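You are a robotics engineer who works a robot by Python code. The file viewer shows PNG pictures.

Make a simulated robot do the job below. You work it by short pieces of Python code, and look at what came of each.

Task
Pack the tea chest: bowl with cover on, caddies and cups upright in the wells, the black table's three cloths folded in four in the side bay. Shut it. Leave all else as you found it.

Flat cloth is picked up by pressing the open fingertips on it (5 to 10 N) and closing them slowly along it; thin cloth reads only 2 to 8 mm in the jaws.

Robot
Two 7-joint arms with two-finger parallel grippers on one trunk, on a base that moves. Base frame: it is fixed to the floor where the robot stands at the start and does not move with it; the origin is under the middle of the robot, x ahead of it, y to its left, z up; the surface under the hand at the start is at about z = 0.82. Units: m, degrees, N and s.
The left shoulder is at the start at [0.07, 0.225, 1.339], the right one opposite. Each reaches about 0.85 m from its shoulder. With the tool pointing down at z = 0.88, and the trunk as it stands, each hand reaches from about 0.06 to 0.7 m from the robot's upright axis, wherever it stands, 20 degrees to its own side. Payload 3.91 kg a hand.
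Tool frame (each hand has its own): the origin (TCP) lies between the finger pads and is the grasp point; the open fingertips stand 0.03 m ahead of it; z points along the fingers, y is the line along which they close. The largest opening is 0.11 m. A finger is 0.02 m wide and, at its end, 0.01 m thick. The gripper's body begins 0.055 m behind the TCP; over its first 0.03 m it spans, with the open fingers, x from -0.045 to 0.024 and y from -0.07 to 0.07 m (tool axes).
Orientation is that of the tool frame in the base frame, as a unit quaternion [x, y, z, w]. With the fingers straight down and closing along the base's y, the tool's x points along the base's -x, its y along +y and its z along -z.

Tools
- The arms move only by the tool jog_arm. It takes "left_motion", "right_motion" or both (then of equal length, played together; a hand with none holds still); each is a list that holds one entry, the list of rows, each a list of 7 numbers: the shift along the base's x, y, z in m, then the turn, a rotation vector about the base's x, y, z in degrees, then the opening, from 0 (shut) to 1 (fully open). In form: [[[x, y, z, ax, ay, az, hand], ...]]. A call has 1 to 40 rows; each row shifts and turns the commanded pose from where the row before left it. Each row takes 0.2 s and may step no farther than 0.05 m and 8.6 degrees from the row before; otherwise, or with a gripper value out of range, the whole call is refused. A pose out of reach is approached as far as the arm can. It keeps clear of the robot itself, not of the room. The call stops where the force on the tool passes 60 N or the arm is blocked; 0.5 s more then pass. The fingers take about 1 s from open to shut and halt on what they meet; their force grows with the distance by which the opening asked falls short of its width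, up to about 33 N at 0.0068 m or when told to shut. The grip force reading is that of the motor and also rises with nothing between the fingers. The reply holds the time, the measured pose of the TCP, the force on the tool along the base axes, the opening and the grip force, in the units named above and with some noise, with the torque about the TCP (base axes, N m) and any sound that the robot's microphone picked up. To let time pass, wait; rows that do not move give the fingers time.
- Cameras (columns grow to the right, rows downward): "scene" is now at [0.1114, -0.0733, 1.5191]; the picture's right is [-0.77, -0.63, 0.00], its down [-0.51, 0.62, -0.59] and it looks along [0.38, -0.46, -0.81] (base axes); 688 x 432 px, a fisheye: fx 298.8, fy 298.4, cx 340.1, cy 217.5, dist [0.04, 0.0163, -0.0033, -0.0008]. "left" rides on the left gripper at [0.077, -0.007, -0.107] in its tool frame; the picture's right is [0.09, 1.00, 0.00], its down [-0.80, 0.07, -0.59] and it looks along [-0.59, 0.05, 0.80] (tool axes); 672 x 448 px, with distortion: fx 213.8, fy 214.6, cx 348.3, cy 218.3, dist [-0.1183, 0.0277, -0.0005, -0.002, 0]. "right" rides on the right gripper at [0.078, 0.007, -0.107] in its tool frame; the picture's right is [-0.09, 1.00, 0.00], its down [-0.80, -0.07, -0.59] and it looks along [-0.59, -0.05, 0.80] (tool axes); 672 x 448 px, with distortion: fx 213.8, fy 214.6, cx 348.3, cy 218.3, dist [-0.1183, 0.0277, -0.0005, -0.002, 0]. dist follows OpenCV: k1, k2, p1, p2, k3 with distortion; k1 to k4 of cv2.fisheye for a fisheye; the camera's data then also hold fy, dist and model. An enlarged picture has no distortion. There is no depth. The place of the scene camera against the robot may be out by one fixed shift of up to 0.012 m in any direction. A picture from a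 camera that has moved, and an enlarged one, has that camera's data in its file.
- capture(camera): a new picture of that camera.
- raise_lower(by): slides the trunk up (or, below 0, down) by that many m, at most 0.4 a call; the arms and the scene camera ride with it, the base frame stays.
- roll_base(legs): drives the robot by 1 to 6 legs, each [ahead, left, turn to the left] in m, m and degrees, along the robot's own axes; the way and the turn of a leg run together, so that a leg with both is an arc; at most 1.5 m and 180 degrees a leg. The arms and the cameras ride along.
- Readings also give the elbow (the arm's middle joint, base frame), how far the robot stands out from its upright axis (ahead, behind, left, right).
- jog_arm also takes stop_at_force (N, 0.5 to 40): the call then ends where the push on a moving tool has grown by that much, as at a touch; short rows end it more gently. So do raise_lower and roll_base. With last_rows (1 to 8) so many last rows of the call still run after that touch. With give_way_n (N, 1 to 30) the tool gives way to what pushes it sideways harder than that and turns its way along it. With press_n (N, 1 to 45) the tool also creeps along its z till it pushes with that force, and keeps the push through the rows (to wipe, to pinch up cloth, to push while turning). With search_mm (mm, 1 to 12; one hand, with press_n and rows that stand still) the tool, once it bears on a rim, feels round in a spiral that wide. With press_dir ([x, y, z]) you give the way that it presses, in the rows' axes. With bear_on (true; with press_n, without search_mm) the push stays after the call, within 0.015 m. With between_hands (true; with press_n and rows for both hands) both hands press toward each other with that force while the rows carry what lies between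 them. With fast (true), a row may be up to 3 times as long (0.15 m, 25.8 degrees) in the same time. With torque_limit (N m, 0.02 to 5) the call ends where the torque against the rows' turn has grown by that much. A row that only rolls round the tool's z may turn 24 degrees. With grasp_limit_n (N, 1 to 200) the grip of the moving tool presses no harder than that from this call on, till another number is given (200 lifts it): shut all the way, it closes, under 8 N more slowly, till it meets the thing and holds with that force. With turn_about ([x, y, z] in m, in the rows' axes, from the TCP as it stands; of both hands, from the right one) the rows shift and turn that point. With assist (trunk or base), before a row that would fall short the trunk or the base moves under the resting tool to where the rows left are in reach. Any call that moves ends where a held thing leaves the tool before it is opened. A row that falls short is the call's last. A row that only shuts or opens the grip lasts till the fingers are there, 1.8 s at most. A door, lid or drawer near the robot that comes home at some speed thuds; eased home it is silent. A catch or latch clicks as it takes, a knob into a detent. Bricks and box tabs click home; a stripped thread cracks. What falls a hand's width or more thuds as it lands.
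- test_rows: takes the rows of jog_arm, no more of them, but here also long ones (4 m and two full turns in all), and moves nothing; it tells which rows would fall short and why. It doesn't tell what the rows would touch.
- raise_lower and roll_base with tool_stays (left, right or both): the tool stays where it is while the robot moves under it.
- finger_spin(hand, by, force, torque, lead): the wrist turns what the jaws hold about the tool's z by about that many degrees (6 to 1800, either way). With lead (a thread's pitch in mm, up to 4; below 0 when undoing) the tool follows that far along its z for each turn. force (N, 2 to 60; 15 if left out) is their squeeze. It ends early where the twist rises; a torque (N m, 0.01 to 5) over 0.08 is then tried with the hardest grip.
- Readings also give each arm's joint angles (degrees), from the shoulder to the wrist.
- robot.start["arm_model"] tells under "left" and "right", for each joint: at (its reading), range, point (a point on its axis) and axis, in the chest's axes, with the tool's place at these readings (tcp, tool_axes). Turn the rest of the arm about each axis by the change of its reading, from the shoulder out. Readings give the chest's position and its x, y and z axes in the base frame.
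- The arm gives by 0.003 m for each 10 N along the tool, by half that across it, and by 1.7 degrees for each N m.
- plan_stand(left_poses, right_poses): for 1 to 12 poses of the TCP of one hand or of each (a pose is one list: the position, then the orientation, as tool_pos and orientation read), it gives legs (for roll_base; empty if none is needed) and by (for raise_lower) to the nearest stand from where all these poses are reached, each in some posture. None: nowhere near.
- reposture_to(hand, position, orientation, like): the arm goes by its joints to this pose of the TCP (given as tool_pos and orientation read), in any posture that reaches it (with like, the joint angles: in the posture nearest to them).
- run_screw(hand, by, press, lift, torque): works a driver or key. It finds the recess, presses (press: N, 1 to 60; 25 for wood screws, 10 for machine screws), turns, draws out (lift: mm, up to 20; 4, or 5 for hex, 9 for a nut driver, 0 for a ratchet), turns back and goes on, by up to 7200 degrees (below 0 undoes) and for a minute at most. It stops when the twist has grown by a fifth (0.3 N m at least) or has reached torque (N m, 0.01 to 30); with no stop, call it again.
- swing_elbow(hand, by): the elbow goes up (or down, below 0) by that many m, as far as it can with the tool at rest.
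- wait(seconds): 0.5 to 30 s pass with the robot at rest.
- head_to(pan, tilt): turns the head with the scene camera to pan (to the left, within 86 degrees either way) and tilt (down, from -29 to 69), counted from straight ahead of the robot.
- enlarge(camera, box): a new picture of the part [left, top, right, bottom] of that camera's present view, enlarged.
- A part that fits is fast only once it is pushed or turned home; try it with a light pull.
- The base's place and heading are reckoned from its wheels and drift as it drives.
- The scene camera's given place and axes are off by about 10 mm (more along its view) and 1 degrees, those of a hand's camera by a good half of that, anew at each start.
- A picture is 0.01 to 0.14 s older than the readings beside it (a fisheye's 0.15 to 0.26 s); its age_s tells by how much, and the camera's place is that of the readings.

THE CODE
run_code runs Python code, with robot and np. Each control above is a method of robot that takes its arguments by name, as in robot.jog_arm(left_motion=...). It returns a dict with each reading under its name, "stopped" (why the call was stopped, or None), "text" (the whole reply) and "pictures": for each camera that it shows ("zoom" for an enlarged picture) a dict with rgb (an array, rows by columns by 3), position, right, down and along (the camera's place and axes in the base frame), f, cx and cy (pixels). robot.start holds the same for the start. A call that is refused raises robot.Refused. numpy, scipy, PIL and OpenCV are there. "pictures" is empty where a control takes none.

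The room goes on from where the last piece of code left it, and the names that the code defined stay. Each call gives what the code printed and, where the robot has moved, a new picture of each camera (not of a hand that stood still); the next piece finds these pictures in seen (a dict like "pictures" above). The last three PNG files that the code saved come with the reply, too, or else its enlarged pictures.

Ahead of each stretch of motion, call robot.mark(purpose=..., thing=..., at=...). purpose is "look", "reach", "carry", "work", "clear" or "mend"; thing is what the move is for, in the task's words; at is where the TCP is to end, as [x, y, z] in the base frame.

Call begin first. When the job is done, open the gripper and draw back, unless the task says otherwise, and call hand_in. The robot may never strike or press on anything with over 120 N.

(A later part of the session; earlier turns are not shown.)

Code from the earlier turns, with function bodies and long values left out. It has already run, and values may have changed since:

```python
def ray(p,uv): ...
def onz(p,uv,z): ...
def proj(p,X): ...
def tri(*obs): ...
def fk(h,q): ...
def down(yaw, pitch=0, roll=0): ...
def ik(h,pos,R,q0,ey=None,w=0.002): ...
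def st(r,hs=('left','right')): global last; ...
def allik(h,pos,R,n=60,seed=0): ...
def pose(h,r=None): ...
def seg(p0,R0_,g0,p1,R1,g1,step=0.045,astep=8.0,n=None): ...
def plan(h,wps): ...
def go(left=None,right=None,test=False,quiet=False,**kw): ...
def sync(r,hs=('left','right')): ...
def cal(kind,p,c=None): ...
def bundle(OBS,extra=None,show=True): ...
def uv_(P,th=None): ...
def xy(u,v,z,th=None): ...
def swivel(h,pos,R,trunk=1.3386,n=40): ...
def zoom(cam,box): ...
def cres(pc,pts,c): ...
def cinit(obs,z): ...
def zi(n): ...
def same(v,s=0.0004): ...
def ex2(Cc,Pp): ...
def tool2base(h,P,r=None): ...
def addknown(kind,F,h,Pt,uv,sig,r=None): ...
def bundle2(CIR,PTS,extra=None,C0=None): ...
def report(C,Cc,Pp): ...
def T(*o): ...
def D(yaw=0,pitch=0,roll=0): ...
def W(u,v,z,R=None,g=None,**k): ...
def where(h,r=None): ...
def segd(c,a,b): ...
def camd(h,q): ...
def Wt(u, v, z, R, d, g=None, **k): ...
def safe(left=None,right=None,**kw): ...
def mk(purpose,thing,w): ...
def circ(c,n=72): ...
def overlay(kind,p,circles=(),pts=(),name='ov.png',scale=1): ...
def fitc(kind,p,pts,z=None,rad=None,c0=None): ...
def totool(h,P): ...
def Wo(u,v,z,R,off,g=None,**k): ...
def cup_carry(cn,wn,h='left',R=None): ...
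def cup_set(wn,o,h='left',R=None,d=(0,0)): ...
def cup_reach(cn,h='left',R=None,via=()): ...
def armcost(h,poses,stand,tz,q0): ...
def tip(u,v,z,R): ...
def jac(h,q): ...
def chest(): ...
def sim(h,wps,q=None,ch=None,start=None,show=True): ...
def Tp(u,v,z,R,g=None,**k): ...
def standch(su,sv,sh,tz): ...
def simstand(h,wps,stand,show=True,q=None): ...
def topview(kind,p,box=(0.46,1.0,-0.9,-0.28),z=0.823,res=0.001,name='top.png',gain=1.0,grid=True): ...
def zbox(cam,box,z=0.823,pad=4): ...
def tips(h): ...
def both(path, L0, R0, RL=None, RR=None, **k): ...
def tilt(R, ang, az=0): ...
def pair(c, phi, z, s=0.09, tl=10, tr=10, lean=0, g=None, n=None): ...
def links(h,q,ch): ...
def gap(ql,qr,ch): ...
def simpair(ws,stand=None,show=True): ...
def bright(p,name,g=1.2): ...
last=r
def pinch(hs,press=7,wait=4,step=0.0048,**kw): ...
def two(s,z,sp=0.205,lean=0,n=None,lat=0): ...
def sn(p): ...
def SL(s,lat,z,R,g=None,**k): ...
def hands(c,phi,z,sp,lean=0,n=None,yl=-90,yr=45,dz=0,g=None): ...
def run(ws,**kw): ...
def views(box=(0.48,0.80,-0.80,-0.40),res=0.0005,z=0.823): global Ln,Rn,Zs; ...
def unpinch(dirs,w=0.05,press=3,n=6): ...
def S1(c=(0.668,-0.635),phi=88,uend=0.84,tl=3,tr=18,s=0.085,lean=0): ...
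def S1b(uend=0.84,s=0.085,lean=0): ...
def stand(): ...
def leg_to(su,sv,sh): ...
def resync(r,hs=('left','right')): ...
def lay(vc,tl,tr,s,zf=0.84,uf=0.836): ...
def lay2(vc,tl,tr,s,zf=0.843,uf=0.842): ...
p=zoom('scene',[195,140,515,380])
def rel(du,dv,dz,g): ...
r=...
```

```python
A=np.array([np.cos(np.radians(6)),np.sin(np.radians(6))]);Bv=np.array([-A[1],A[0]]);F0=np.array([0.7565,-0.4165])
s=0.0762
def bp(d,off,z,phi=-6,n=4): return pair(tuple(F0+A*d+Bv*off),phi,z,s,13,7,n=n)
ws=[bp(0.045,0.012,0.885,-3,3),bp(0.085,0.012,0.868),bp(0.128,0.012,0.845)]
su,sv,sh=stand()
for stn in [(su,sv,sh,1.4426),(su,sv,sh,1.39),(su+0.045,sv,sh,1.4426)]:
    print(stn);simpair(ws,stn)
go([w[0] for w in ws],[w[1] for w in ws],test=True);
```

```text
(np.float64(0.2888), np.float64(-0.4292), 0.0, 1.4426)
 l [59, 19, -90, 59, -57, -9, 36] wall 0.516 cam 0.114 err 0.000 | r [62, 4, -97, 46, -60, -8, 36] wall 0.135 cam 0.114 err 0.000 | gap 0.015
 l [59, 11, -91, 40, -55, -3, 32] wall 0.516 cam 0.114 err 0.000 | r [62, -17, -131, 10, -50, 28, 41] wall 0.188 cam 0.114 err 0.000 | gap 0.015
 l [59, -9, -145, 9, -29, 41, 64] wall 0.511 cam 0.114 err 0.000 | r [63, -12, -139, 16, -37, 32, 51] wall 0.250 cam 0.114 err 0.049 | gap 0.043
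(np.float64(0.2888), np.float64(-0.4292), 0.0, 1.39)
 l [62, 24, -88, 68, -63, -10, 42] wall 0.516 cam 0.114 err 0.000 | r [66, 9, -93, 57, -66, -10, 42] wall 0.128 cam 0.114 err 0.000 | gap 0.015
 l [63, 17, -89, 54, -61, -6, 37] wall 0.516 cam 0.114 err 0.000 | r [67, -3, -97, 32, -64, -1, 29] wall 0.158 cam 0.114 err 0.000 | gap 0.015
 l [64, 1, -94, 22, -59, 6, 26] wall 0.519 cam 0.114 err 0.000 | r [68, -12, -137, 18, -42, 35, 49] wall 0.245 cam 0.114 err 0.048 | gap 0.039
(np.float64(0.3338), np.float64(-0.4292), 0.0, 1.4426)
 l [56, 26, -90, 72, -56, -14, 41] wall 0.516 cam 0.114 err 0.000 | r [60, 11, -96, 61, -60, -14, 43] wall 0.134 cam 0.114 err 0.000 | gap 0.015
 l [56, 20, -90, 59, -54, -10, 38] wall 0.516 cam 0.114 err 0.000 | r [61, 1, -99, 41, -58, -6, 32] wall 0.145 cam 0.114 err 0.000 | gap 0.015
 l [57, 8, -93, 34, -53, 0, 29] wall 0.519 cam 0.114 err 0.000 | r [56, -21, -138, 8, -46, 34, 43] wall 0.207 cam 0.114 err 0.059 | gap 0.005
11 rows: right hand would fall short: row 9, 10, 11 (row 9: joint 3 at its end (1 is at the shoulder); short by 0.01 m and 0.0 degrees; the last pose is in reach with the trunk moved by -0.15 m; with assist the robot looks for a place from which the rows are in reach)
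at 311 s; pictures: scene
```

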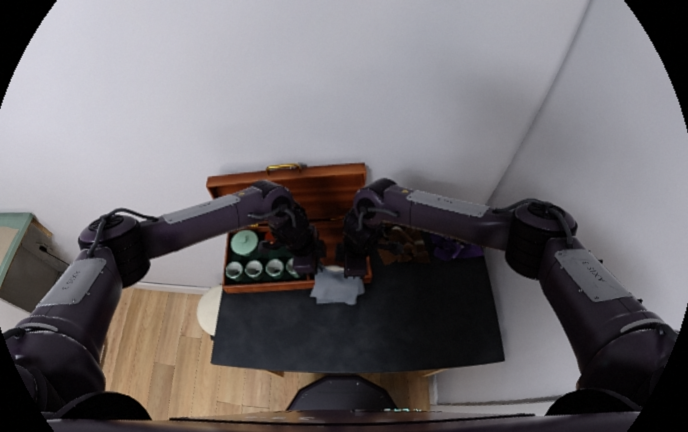

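```python
mk('carry','grey cloth',ws[-1][0])
r=robot.swing_elbow(hand='right',by=-0.125);st(r);sync(r);print(tips('left'),tips('right'))
r=robot.roll_base(legs=[[0.045,0,0]]);st(r);sync(r);print(tips('left'),tips('right'),stand())
ws=[bp(0.085,0.012,0.872,-4),bp(0.128,0.012,0.846)]
simpair(ws);go([w[0] for w in ws],[w[1] for w in ws],test=True);
views((0.68,1.0,-0.56,-0.2),z=0.8615)
```

```text
t=313.3 stopped=None
 left pos [ 0.5634 -0.6366  0.9179] F [-3.2 -0.8  0.2] w 0.0043 gf 6.3 elbow [ 0.508 -0.329  1.292] q [ 57.  24. -91.  70. -56. -12.  38.]
 right pos [ 0.5206 -0.7115  0.9179] F [-0.5 -0.7  1.1] w 0.0035 gf 33.0 elbow [ 0.192 -0.793  1.174] q [ 23.   1. -27.  64. -62. -71.  -4.] | []
[ 0.7712 -0.3645  0.8887] [ 0.762  -0.44    0.8881]
t=314.9 stopped=None
 left pos [ 0.6072 -0.6566  0.9176] F [-1.5 -0.3  0. ] w 0.0043 gf 6.5 elbow [ 0.55  -0.347  1.292] q [ 58.  24. -91.  70. -56. -12.  38.]
 right pos [ 0.5641 -0.7309  0.9169] F [ 0.2 -0.1  0.2] w 0.0035 gf 33.0 elbow [ 0.233 -0.812  1.174] q [ 23.   1. -27.  64. -62. -70.  -4.] | []
[ 0.8193 -0.3654  0.8884] [ 0.8096 -0.4403  0.8871] (np.float64(0.3365), np.float64(-0.4274), 0.1)
 l [57, 21, -91, 62, -55, -11, 37] wall 0.518 cam 0.114 err 0.000 | r [31, -1, -31, 50, -55, -63, -13] wall 0.179 cam 0.101 err 0.000 | gap 0.015
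 l [57, 11, -92, 40, -52, -3, 31] wall 0.520 cam 0.114 err 0.000 | r [45, -8, -33, 21, -41, -52, -31] wall 0.193 cam 0.107 err 0.000 | gap 0.015
8 rows: every row is in reach
at 315 s; pictures: scene, right, left, a.png, b.png, c.png
```

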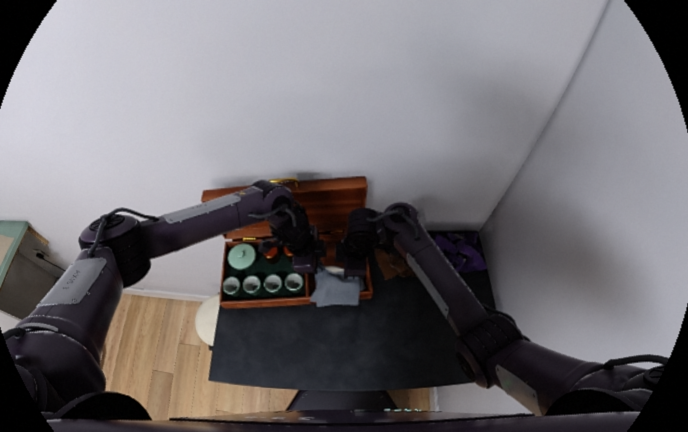

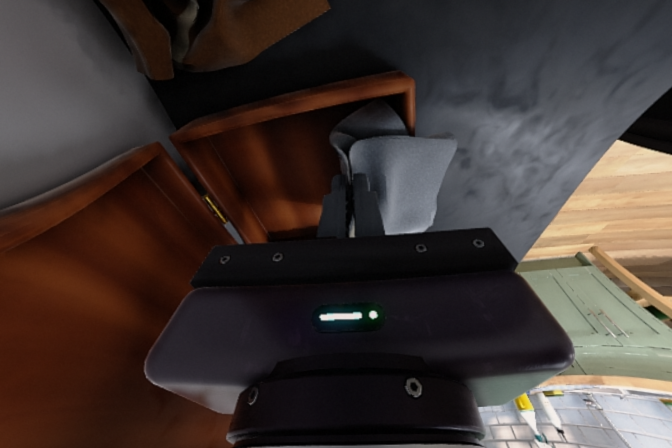

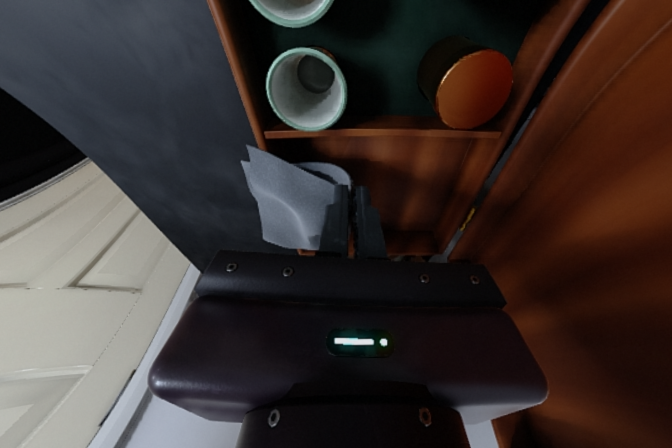

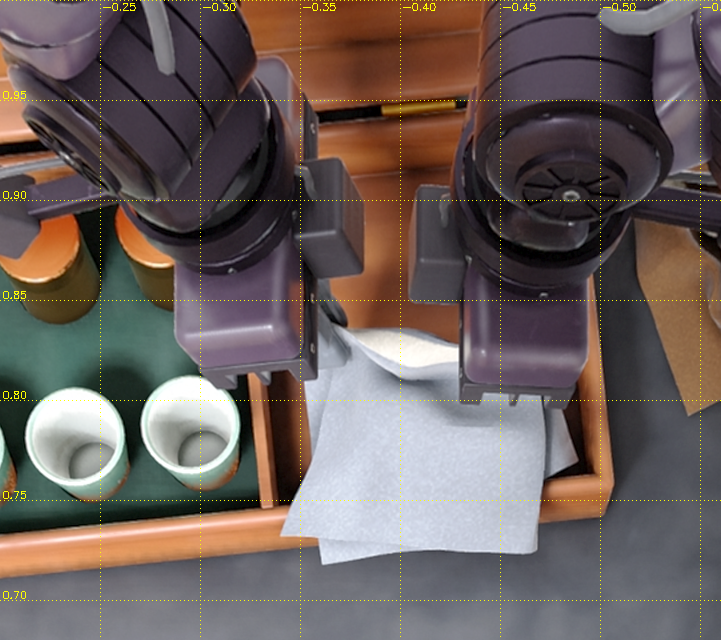

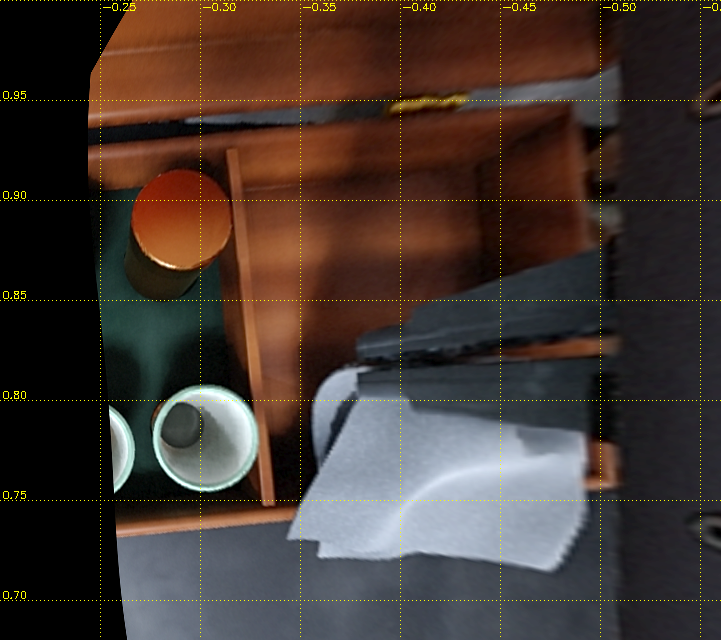

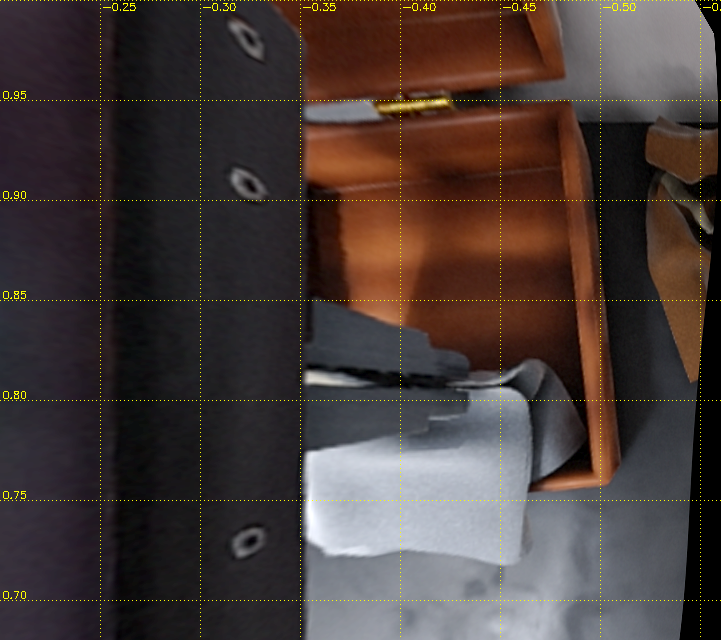

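```python
p=zoom('scene',[195,130,395,330]);bright(p,'a.png',1.0);PL=p
```

```text
at 315 s; pictures: a.png
```

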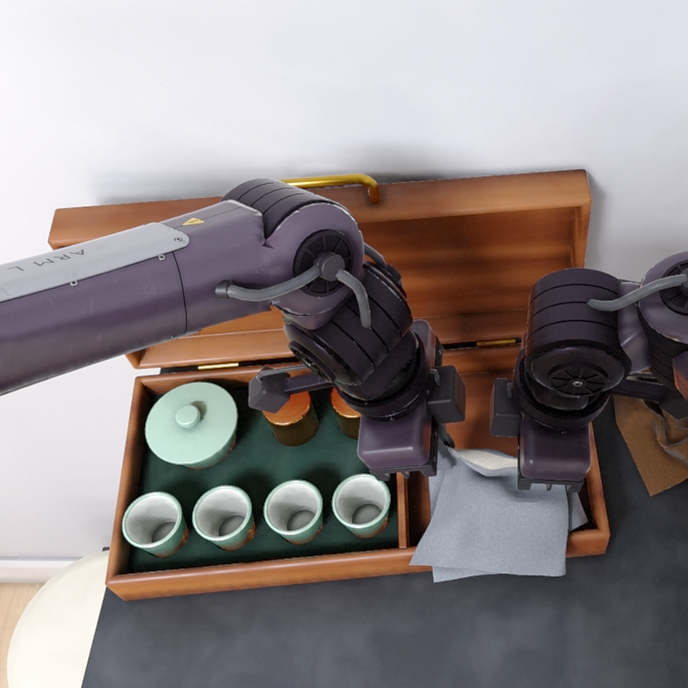

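```python
pc=cal('scene',PL)
for z in (1.045,1.056,1.06):
    print(z,uv_(onz(pc,[[591,202],[586,169],[48,243],[55,209],[376,196]],z)).round(3).tolist())
print(uv_(onz(pc,[[610,533],[106,582],[135,377]],0.8615)).round(3).tolist())
print('handle',uv_(onz(pc,[[362,178]],1.08)).round(3))
```

```text
1.045 [[0.967, -0.487, 1.045], [1.002, -0.485, 1.045], [0.925, -0.063, 1.045], [0.959, -0.059, 1.045], [0.973, -0.314, 1.045]]
1.056 [[0.958, -0.486, 1.056], [0.992, -0.484, 1.056], [0.916, -0.07, 1.056], [0.95, -0.066, 1.056], [0.963, -0.317, 1.056]]
1.06 [[0.954, -0.486, 1.06], [0.989, -0.483, 1.06], [0.913, -0.073, 1.06], [0.946, -0.069, 1.06], [0.96, -0.317, 1.06]]
[[0.76, -0.507, 0.862], [0.717, -0.093, 0.862], [0.908, -0.073, 0.862]]
handle [[ 0.961 -0.309  1.08 ]]
at 315 s; pictures: none, as the robot has not moved
```

```python
def bp(d,off,z,phi=-6,n=4,lean=0,g=None): return pair(tuple(F0+A*d+Bv*off),phi,z,s,13,7,lean,g,n=n)
ws=[bp(0.088,0.012,0.871,-4,3,2),bp(0.12,0.012,0.848,-6,3,5)]
mk('carry','grey cloth',ws[-1][0])
r=run(ws,stop_at_force=10);print(tips('left'),tips('right'))
zl=zoom('left',[210,70,450,270]);zr=zoom('right',[250,70,490,270]);z3=zbox('scene',(0.73,0.95,-0.52,-0.3),z=0.85)
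```

```text
t=319.6 stopped=None
 left pos [ 0.6544 -0.6652  0.8779] F [-3.2 -0.1  0.3] w 0.0043 gf 6.8 elbow [ 0.539 -0.373  1.277] q [ 55.  19. -91.  55. -47. -12.  33.]
 right pos [ 0.6278 -0.7479  0.8793] F [-1.6 -0.6  1.3] w 0.0035 gf 32.6 elbow [ 0.292 -0.819  1.211] q [ 36.  -1. -39.  40. -44. -54. -22.] | ["left joints allow a turn about the tool's z of: [170.0, -150.0]", "right joints allow a turn about the tool's z of: [80.0, -170.0]"]
[ 0.8693 -0.354   0.8488] [ 0.877  -0.4303  0.8496]
at 320 s; pictures: scene, right, left, 575_zoom.png, 576_zoom.png, 578_zoom.png
```

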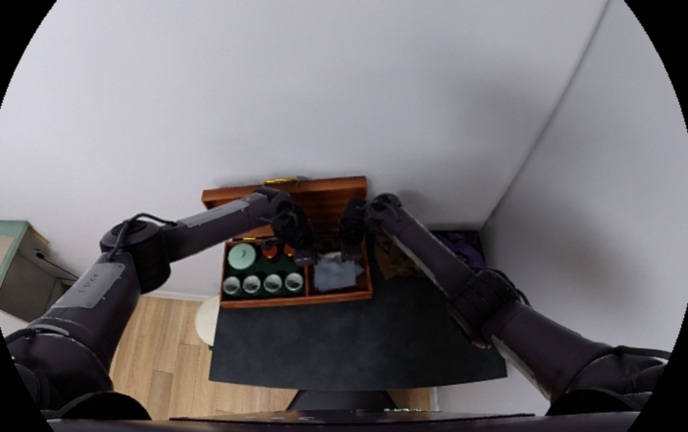

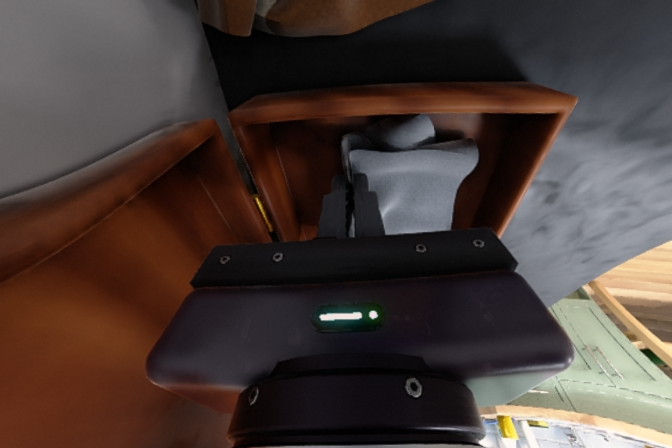

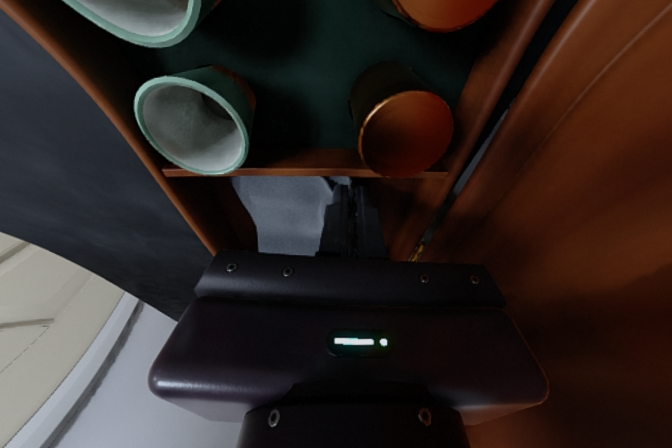

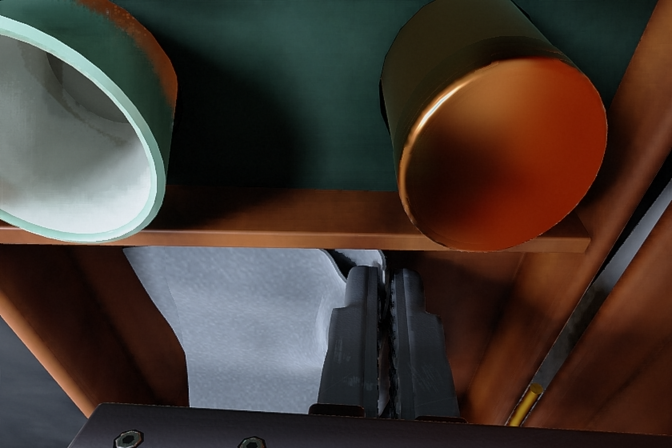

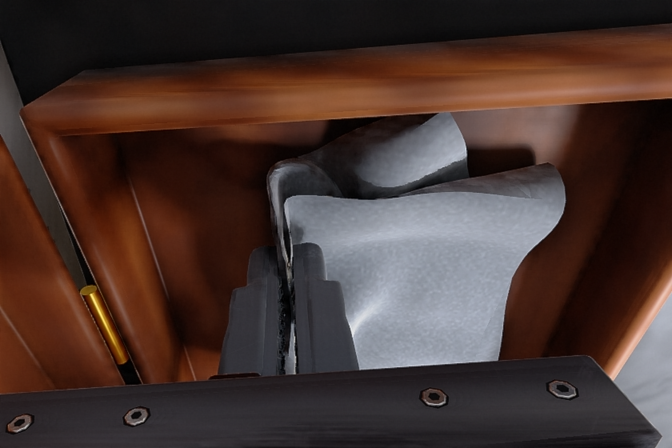

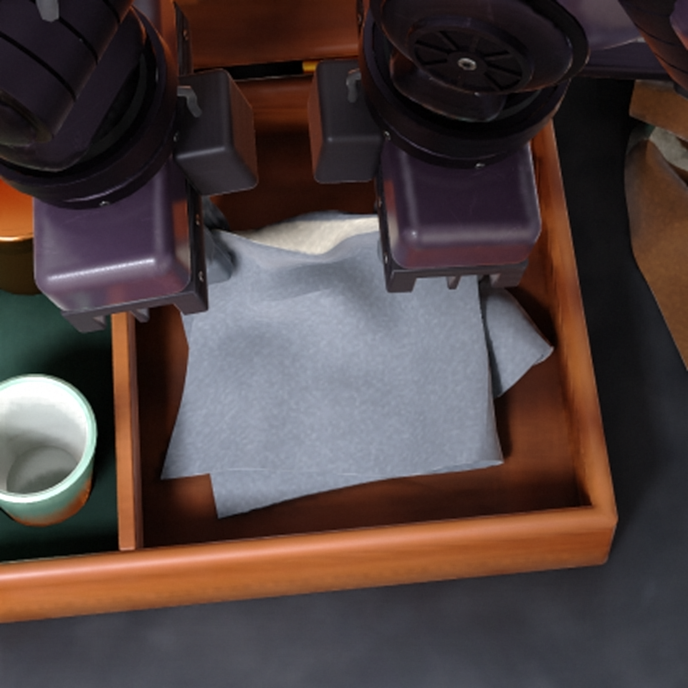

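```python
ws=[bp(0.131,0.013,0.839,-7,3,7),bp(0.143,0.013,0.840,-7,3,7,g=0.028/0.11)]
mk('carry','grey cloth',ws[0][0])
r=run(ws[:1],stop_at_force=8)
mk('clear','grey cloth',ws[1][0])
if not r['stopped']: r=run(ws[1:]+[(dict(n=1),dict(n=1))])
print(tips('left'),tips('right'))
zl=zoom('left',[210,70,450,270]);zr=zoom('right',[250,70,490,270]);z3=zbox('scene',(0.73,0.95,-0.52,-0.3),z=0.85)
```

```text
t=320.8 stopped=None
 left pos [ 0.6634 -0.6668  0.8691] F [-3.  -0.6  1.3] w 0.0043 gf 6.8 elbow [ 0.536  -0.3781  1.273 ] q [ 54.  18. -92.  52. -44. -12.  32.]
 right pos [ 0.6379 -0.7499  0.87  ] F [ 0.3 -0.1  3.1] w 0.0035 gf 32.7 elbow [ 0.299 -0.816  1.216] q [ 38.  -2. -41.  36. -39. -50. -26.] | ["left joints allow a turn about the tool's z of: [170.0, -150.0]", "right joints allow a turn about the tool's z of: [80.0, -170.0]"]
t=322.9 stopped=None
 left pos [ 0.6749 -0.6701  0.8705] F [-3.2  0.1 -1.7] w 0.0283 gf 0.2 elbow [ 0.536 -0.388  1.275] q [ 55.  16. -92.  49. -45. -10.  31.]
 right pos [ 0.6498 -0.7536  0.8707] F [ 0.3 -1.1  0.9] w 0.0280 gf 0.0 elbow [ 0.314 -0.81   1.228] q [ 41.  -5. -40.  30. -38. -48. -28.] | ["left joints allow a turn about the tool's z of: [170.0, -160.0]", "right joints allow a turn about the tool's z of: [80.0, -170.0]"]
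[ 0.8911 -0.3501  0.8415] [ 0.9004 -0.4265  0.8411]
at 323 s; pictures: scene, right, left, 584_zoom.png, 585_zoom.png, 587_zoom.png
```

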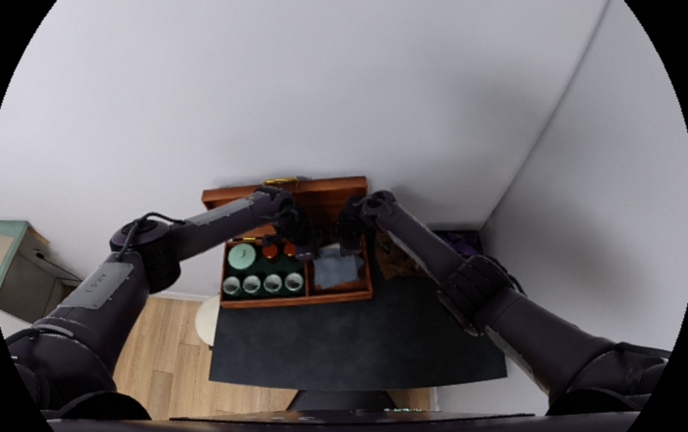

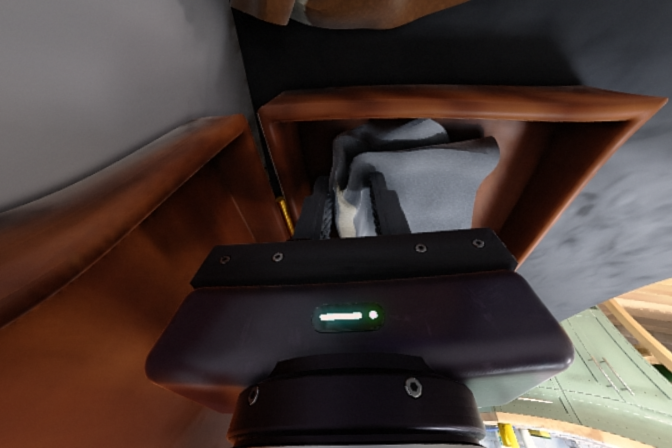

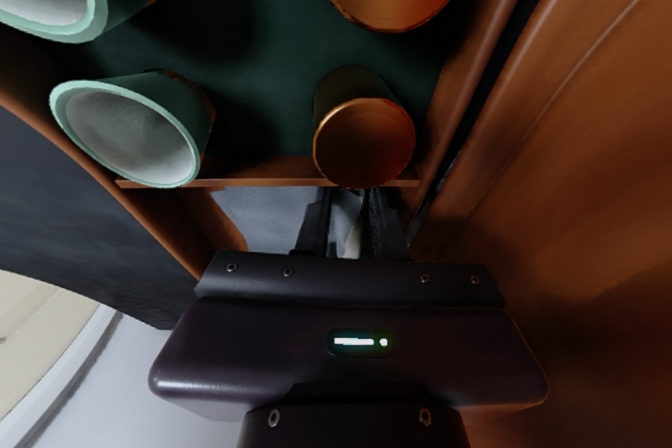

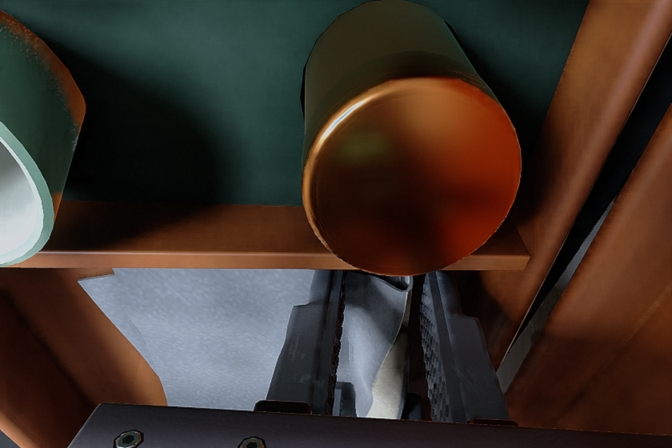

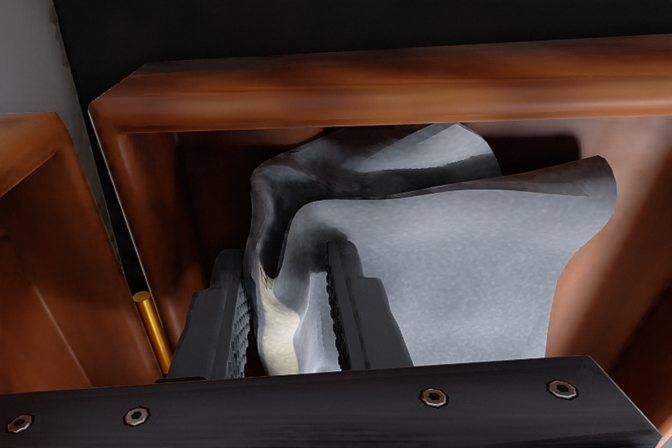

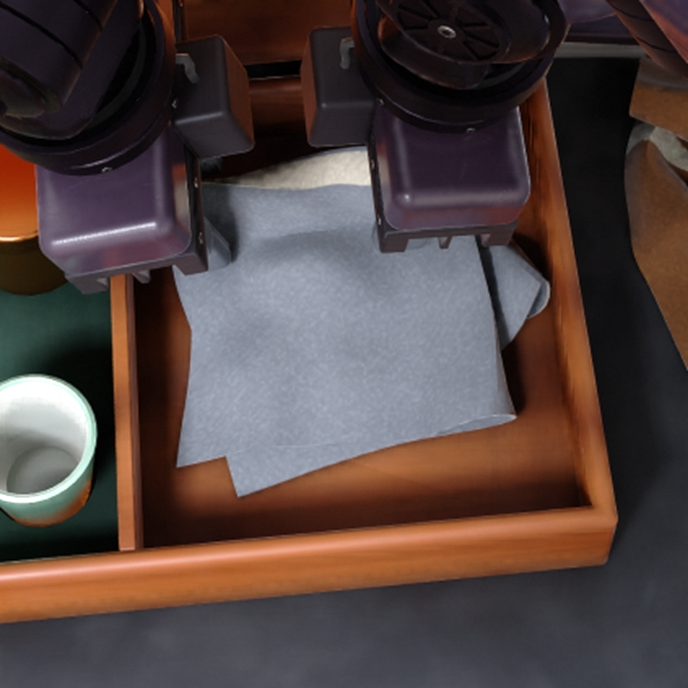

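```python
ws=[bp(0.14,0.013,0.875,-7,3,7),bp(0.11,0.013,0.93,-7,3,7)]
mk('clear','grey cloth',ws[1][0])
r=run(ws);print(tips('left'),tips('right'))
zl=zoom('left',[240,90,440,270]);zr=zoom('right',[270,70,470,270]);z3=zbox('scene',(0.73,0.95,-0.52,-0.3),z=0.85)
```

```text
t=324.8 stopped=None
 left pos [ 0.6433 -0.6601  0.9605] F [-2.5 -0.5 -0.2] w 0.0283 gf 0.0 elbow [ 0.558 -0.328  1.308] q [ 60.  29. -88.  77. -56. -19.  44.]
 right pos [ 0.6173 -0.7439  0.9615] F [-0.4  1.7  0.2] w 0.0280 gf 0.0 elbow [ 0.266 -0.826  1.194] q [ 31.   1. -30.  62. -62. -68.  -8.] | ["left joints allow a turn about the tool's z of: [170.0, -160.0]", "right joints allow a turn about the tool's z of: [100.0, -170.0]"]
[ 0.8581 -0.3536  0.9315] [ 0.8667 -0.4306  0.9319]
at 325 s; pictures: scene, right, left, 591_zoom.png, 592_zoom.png, 594_zoom.png
```

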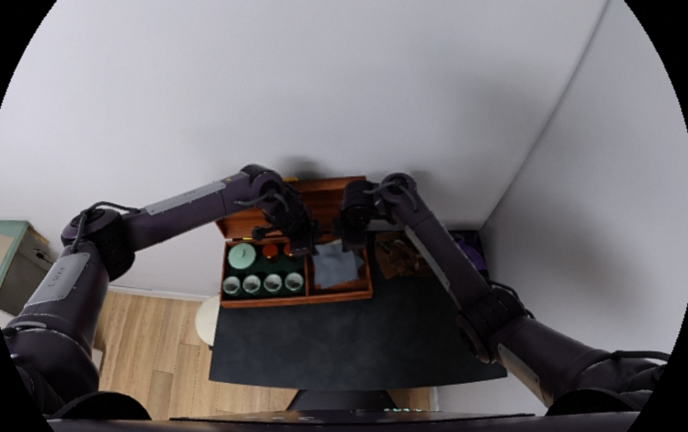

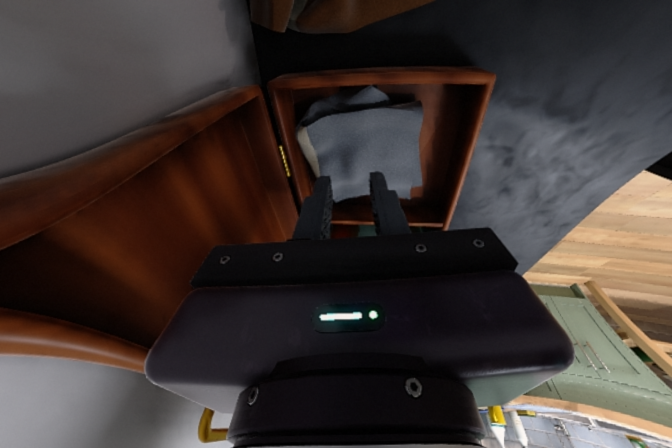

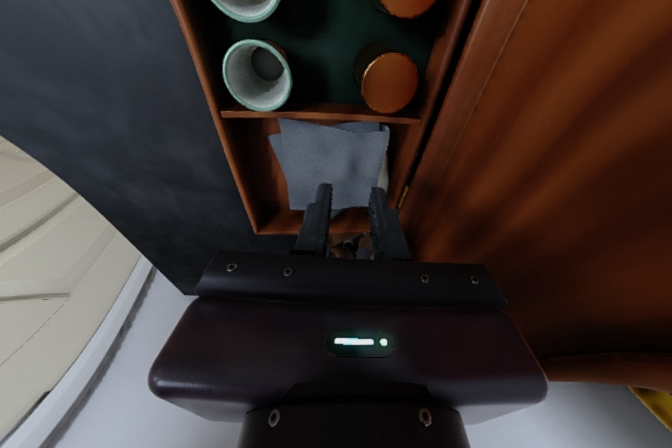

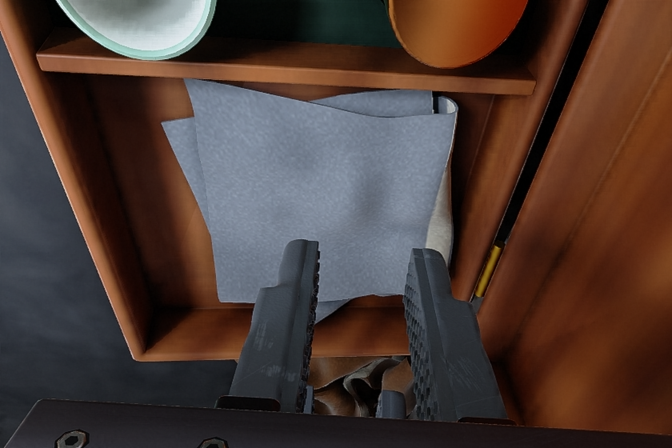

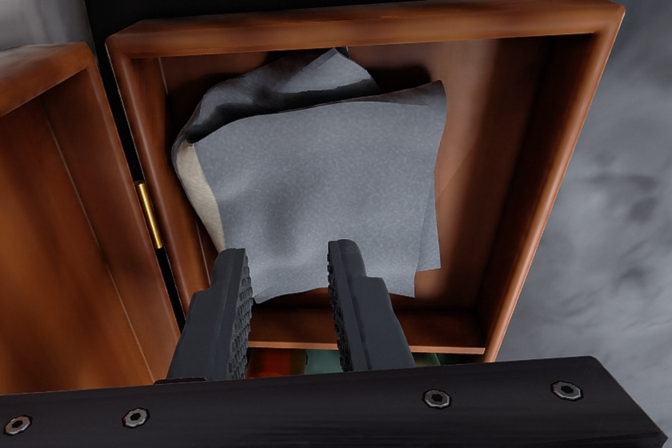

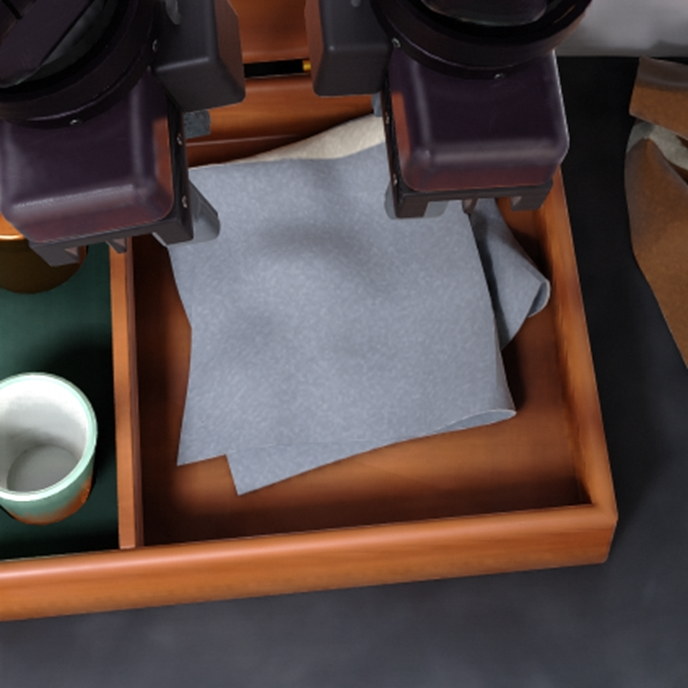

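```python
topview('scene',z3,(0.74,0.96,-0.52,-0.3),0.835,0.0003,'a.png');topview('left',zl,(0.74,0.96,-0.52,-0.3),0.835,0.0003,'b.png');topview('right',zr,(0.74,0.96,-0.52,-0.3),0.835,0.0003,'c.png')
ps,pl,pr=cal('scene',z3),cal('left',zl),cal('right',zr)
print('top corner L',T((ps,(178,465)),(pl,(185,79)),(pr,(414,297))))
print('2nd corner L',T((ps,(238,494)),(pl,(162,122)),(pr,(440,269))))
print('top fold corner',T((ps,(515,413)),(pr,(442,82))))
print('low fold corner',T((ps,(545,285)),(pr,(333,48))))
```

```text
top corner L (array([ 0.7912, -0.3469,  0.8318]), [0.001, 0.0008, 0.0006])
2nd corner L (array([ 0.7804, -0.3691,  0.83  ]), [0.001, 0.0005, 0.0008])
top fold corner (array([ 0.8089, -0.4724,  0.8384]), [0.0009, 0.0009])
low fold corner (array([ 0.8581, -0.4846,  0.8464]), [0.0015, 0.0015])
at 325 s; pictures: a.png, b.png, c.png
```

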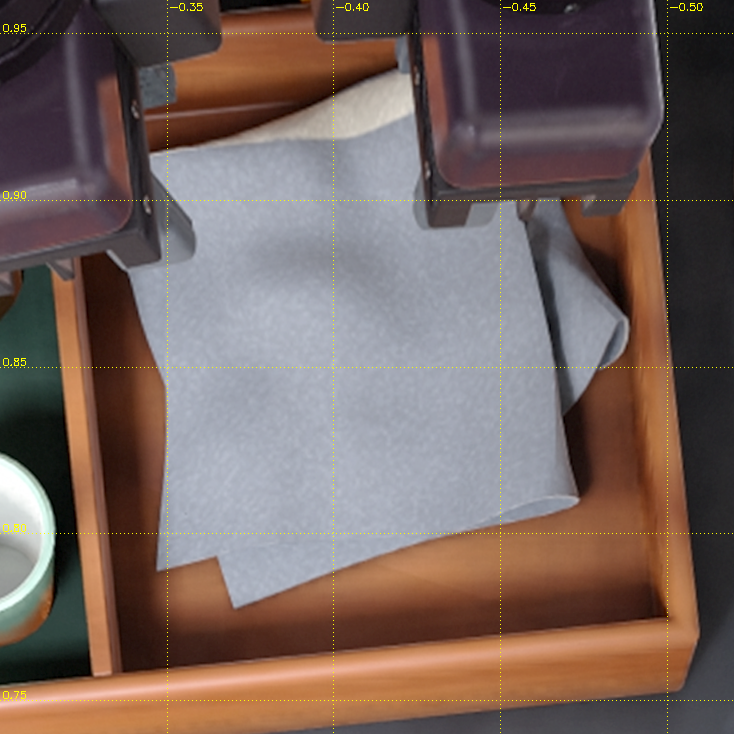

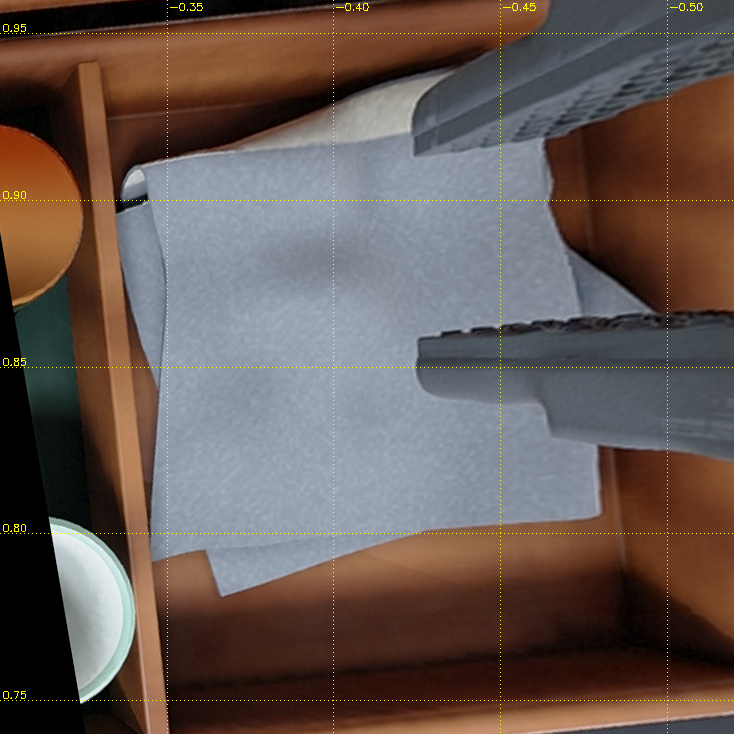

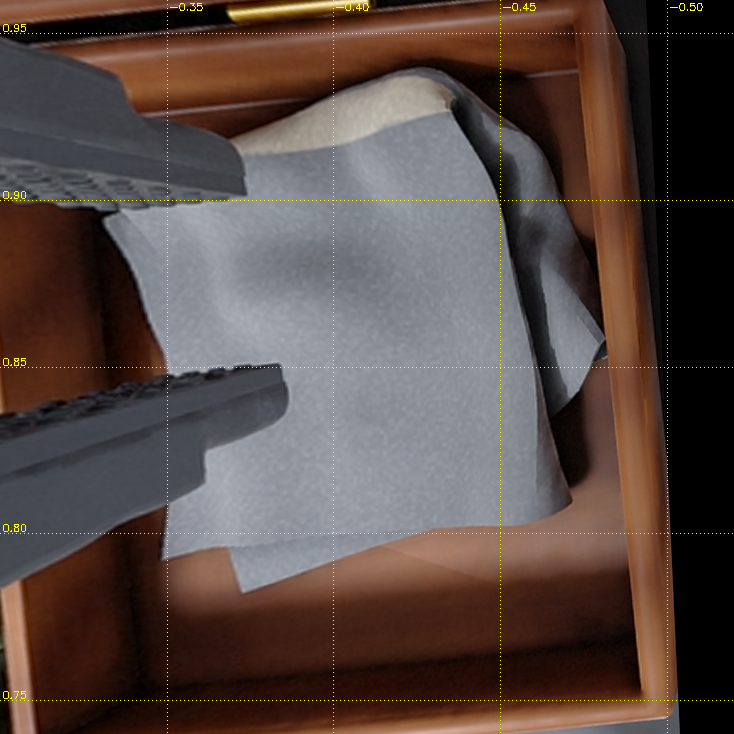

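```python
RH=tilt(D(93),5,90);RLw=tilt(D(-90),8,-90)
wl=[Tp(0.80,-0.33,0.965,RLw,n=3),Tp(0.73,-0.30,0.98,RLw,n=3),dict(n=3)]
wr=[Tp(0.81,-0.445,0.915,RH,0,n=3),Tp(0.781,-0.448,0.88,RH,0,n=3),Tp(0.781,-0.448,0.846,RH,0,n=3)]
simpair(list(zip(wl[:2]+[wl[1]],wr)))
mk('mend','tea chest',wr[-1])
r=safe(left=wl,right=wr);print(tips('right'))
zr=zoom('right',[270,90,470,270])
```

```text
l [63, 32, -88, 86, -70, -16, 48] wall 0.526 cam 0.114 err 0.000 | r [24, -1, -23, 65, -72, -76, 0] wall 0.180 cam 0.093 err 0.000 | gap 0.050
 l [61, 44, -87, 105, -70, -20, 55] wall 0.536 cam 0.114 err 0.000 | r [20, 4, -30, 68, -64, -71, -2] wall 0.165 cam 0.095 err 0.000 | gap 0.083
 l [61, 44, -87, 105, -70, -20, 55] wall 0.561 cam 0.114 err 0.000 | r [22, 5, -36, 63, -55, -64, -7] wall 0.158 cam 0.101 err 0.000 | gap 0.085
t=327.7 stopped=None
 left pos [ 0.5483 -0.5632  1.0106] F [-0.4 -0.2  0.2] w 0.0283 gf 0.1 elbow [ 0.549 -0.246  1.331] q [ 60.  45. -86. 106. -70. -21.  54.]
 right pos [ 0.5333 -0.7251  0.8776] F [1.1 0.2 1.3] w 0.0000 gf 25.3 elbow [ 0.213 -0.822  1.167] q [ 20.   5. -35.  64. -54. -66.  -8.] | ["left joints allow a turn about the tool's z of: [250.0, -120.0]", "right joints allow a turn about the tool's z of: [130.0, -250.0]"]
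[ 0.779  -0.4483  0.8477]
at 328 s; pictures: scene, right, left, 598_zoom.png
```

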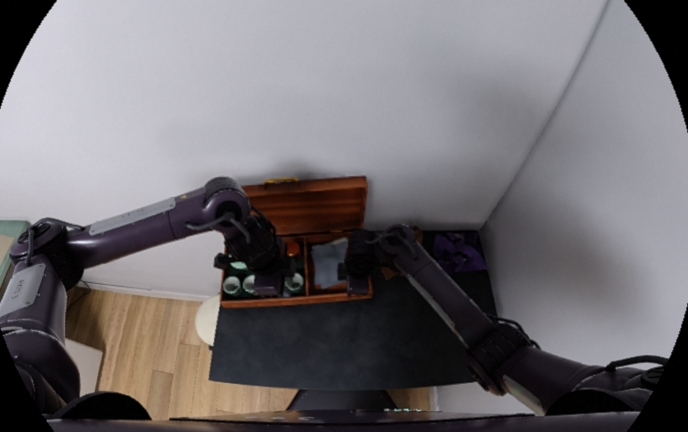

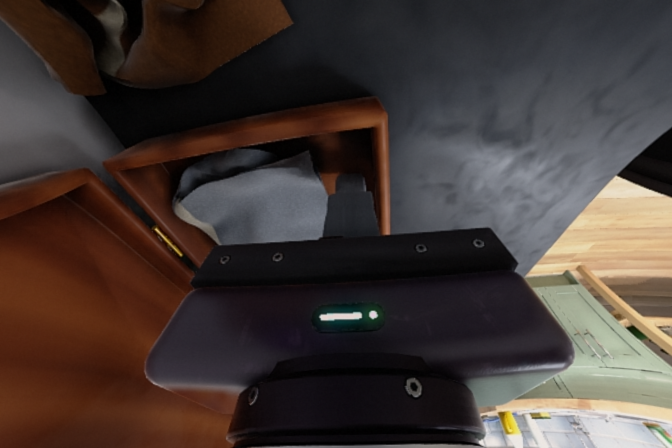

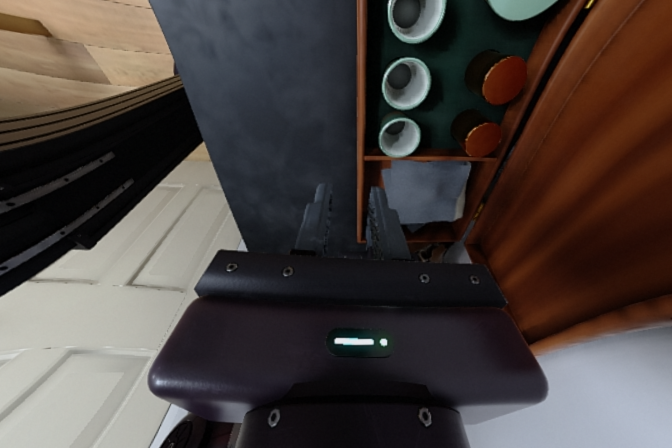

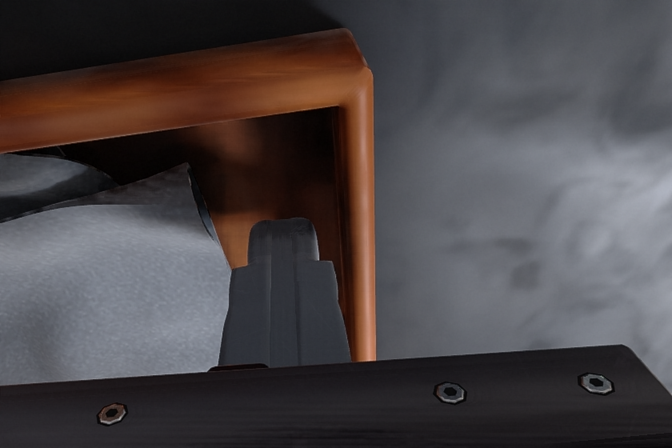

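```python
w=Tp(0.726,-0.445,0.846,RH,0,n=10)
mk('mend','tea chest',w)
r=safe(right=[w],stop_at_force=35);print(tips('right'))
p=zoom('scene',[195,150,395,350]);topview('scene',p,(0.66,1.0,-0.56,-0.03),0.8615,0.0006,'a.png');bright(p,'b.png',1.0)
```

```text
t=330.3 stopped=None
 right pos [ 0.4871 -0.7002  0.879 ] F [ 7.9 -0.9  4. ] w 0.0000 gf 25.7 elbow [ 0.169 -0.821  1.155] q [ 12.   8. -37.  76. -54. -68.  -4.] | ["right joints allow a turn about the tool's z of: [170.0, -250.0]"]
[ 0.7269 -0.4439  0.8491]
at 330 s; pictures: scene, right, a.png, b.png
```

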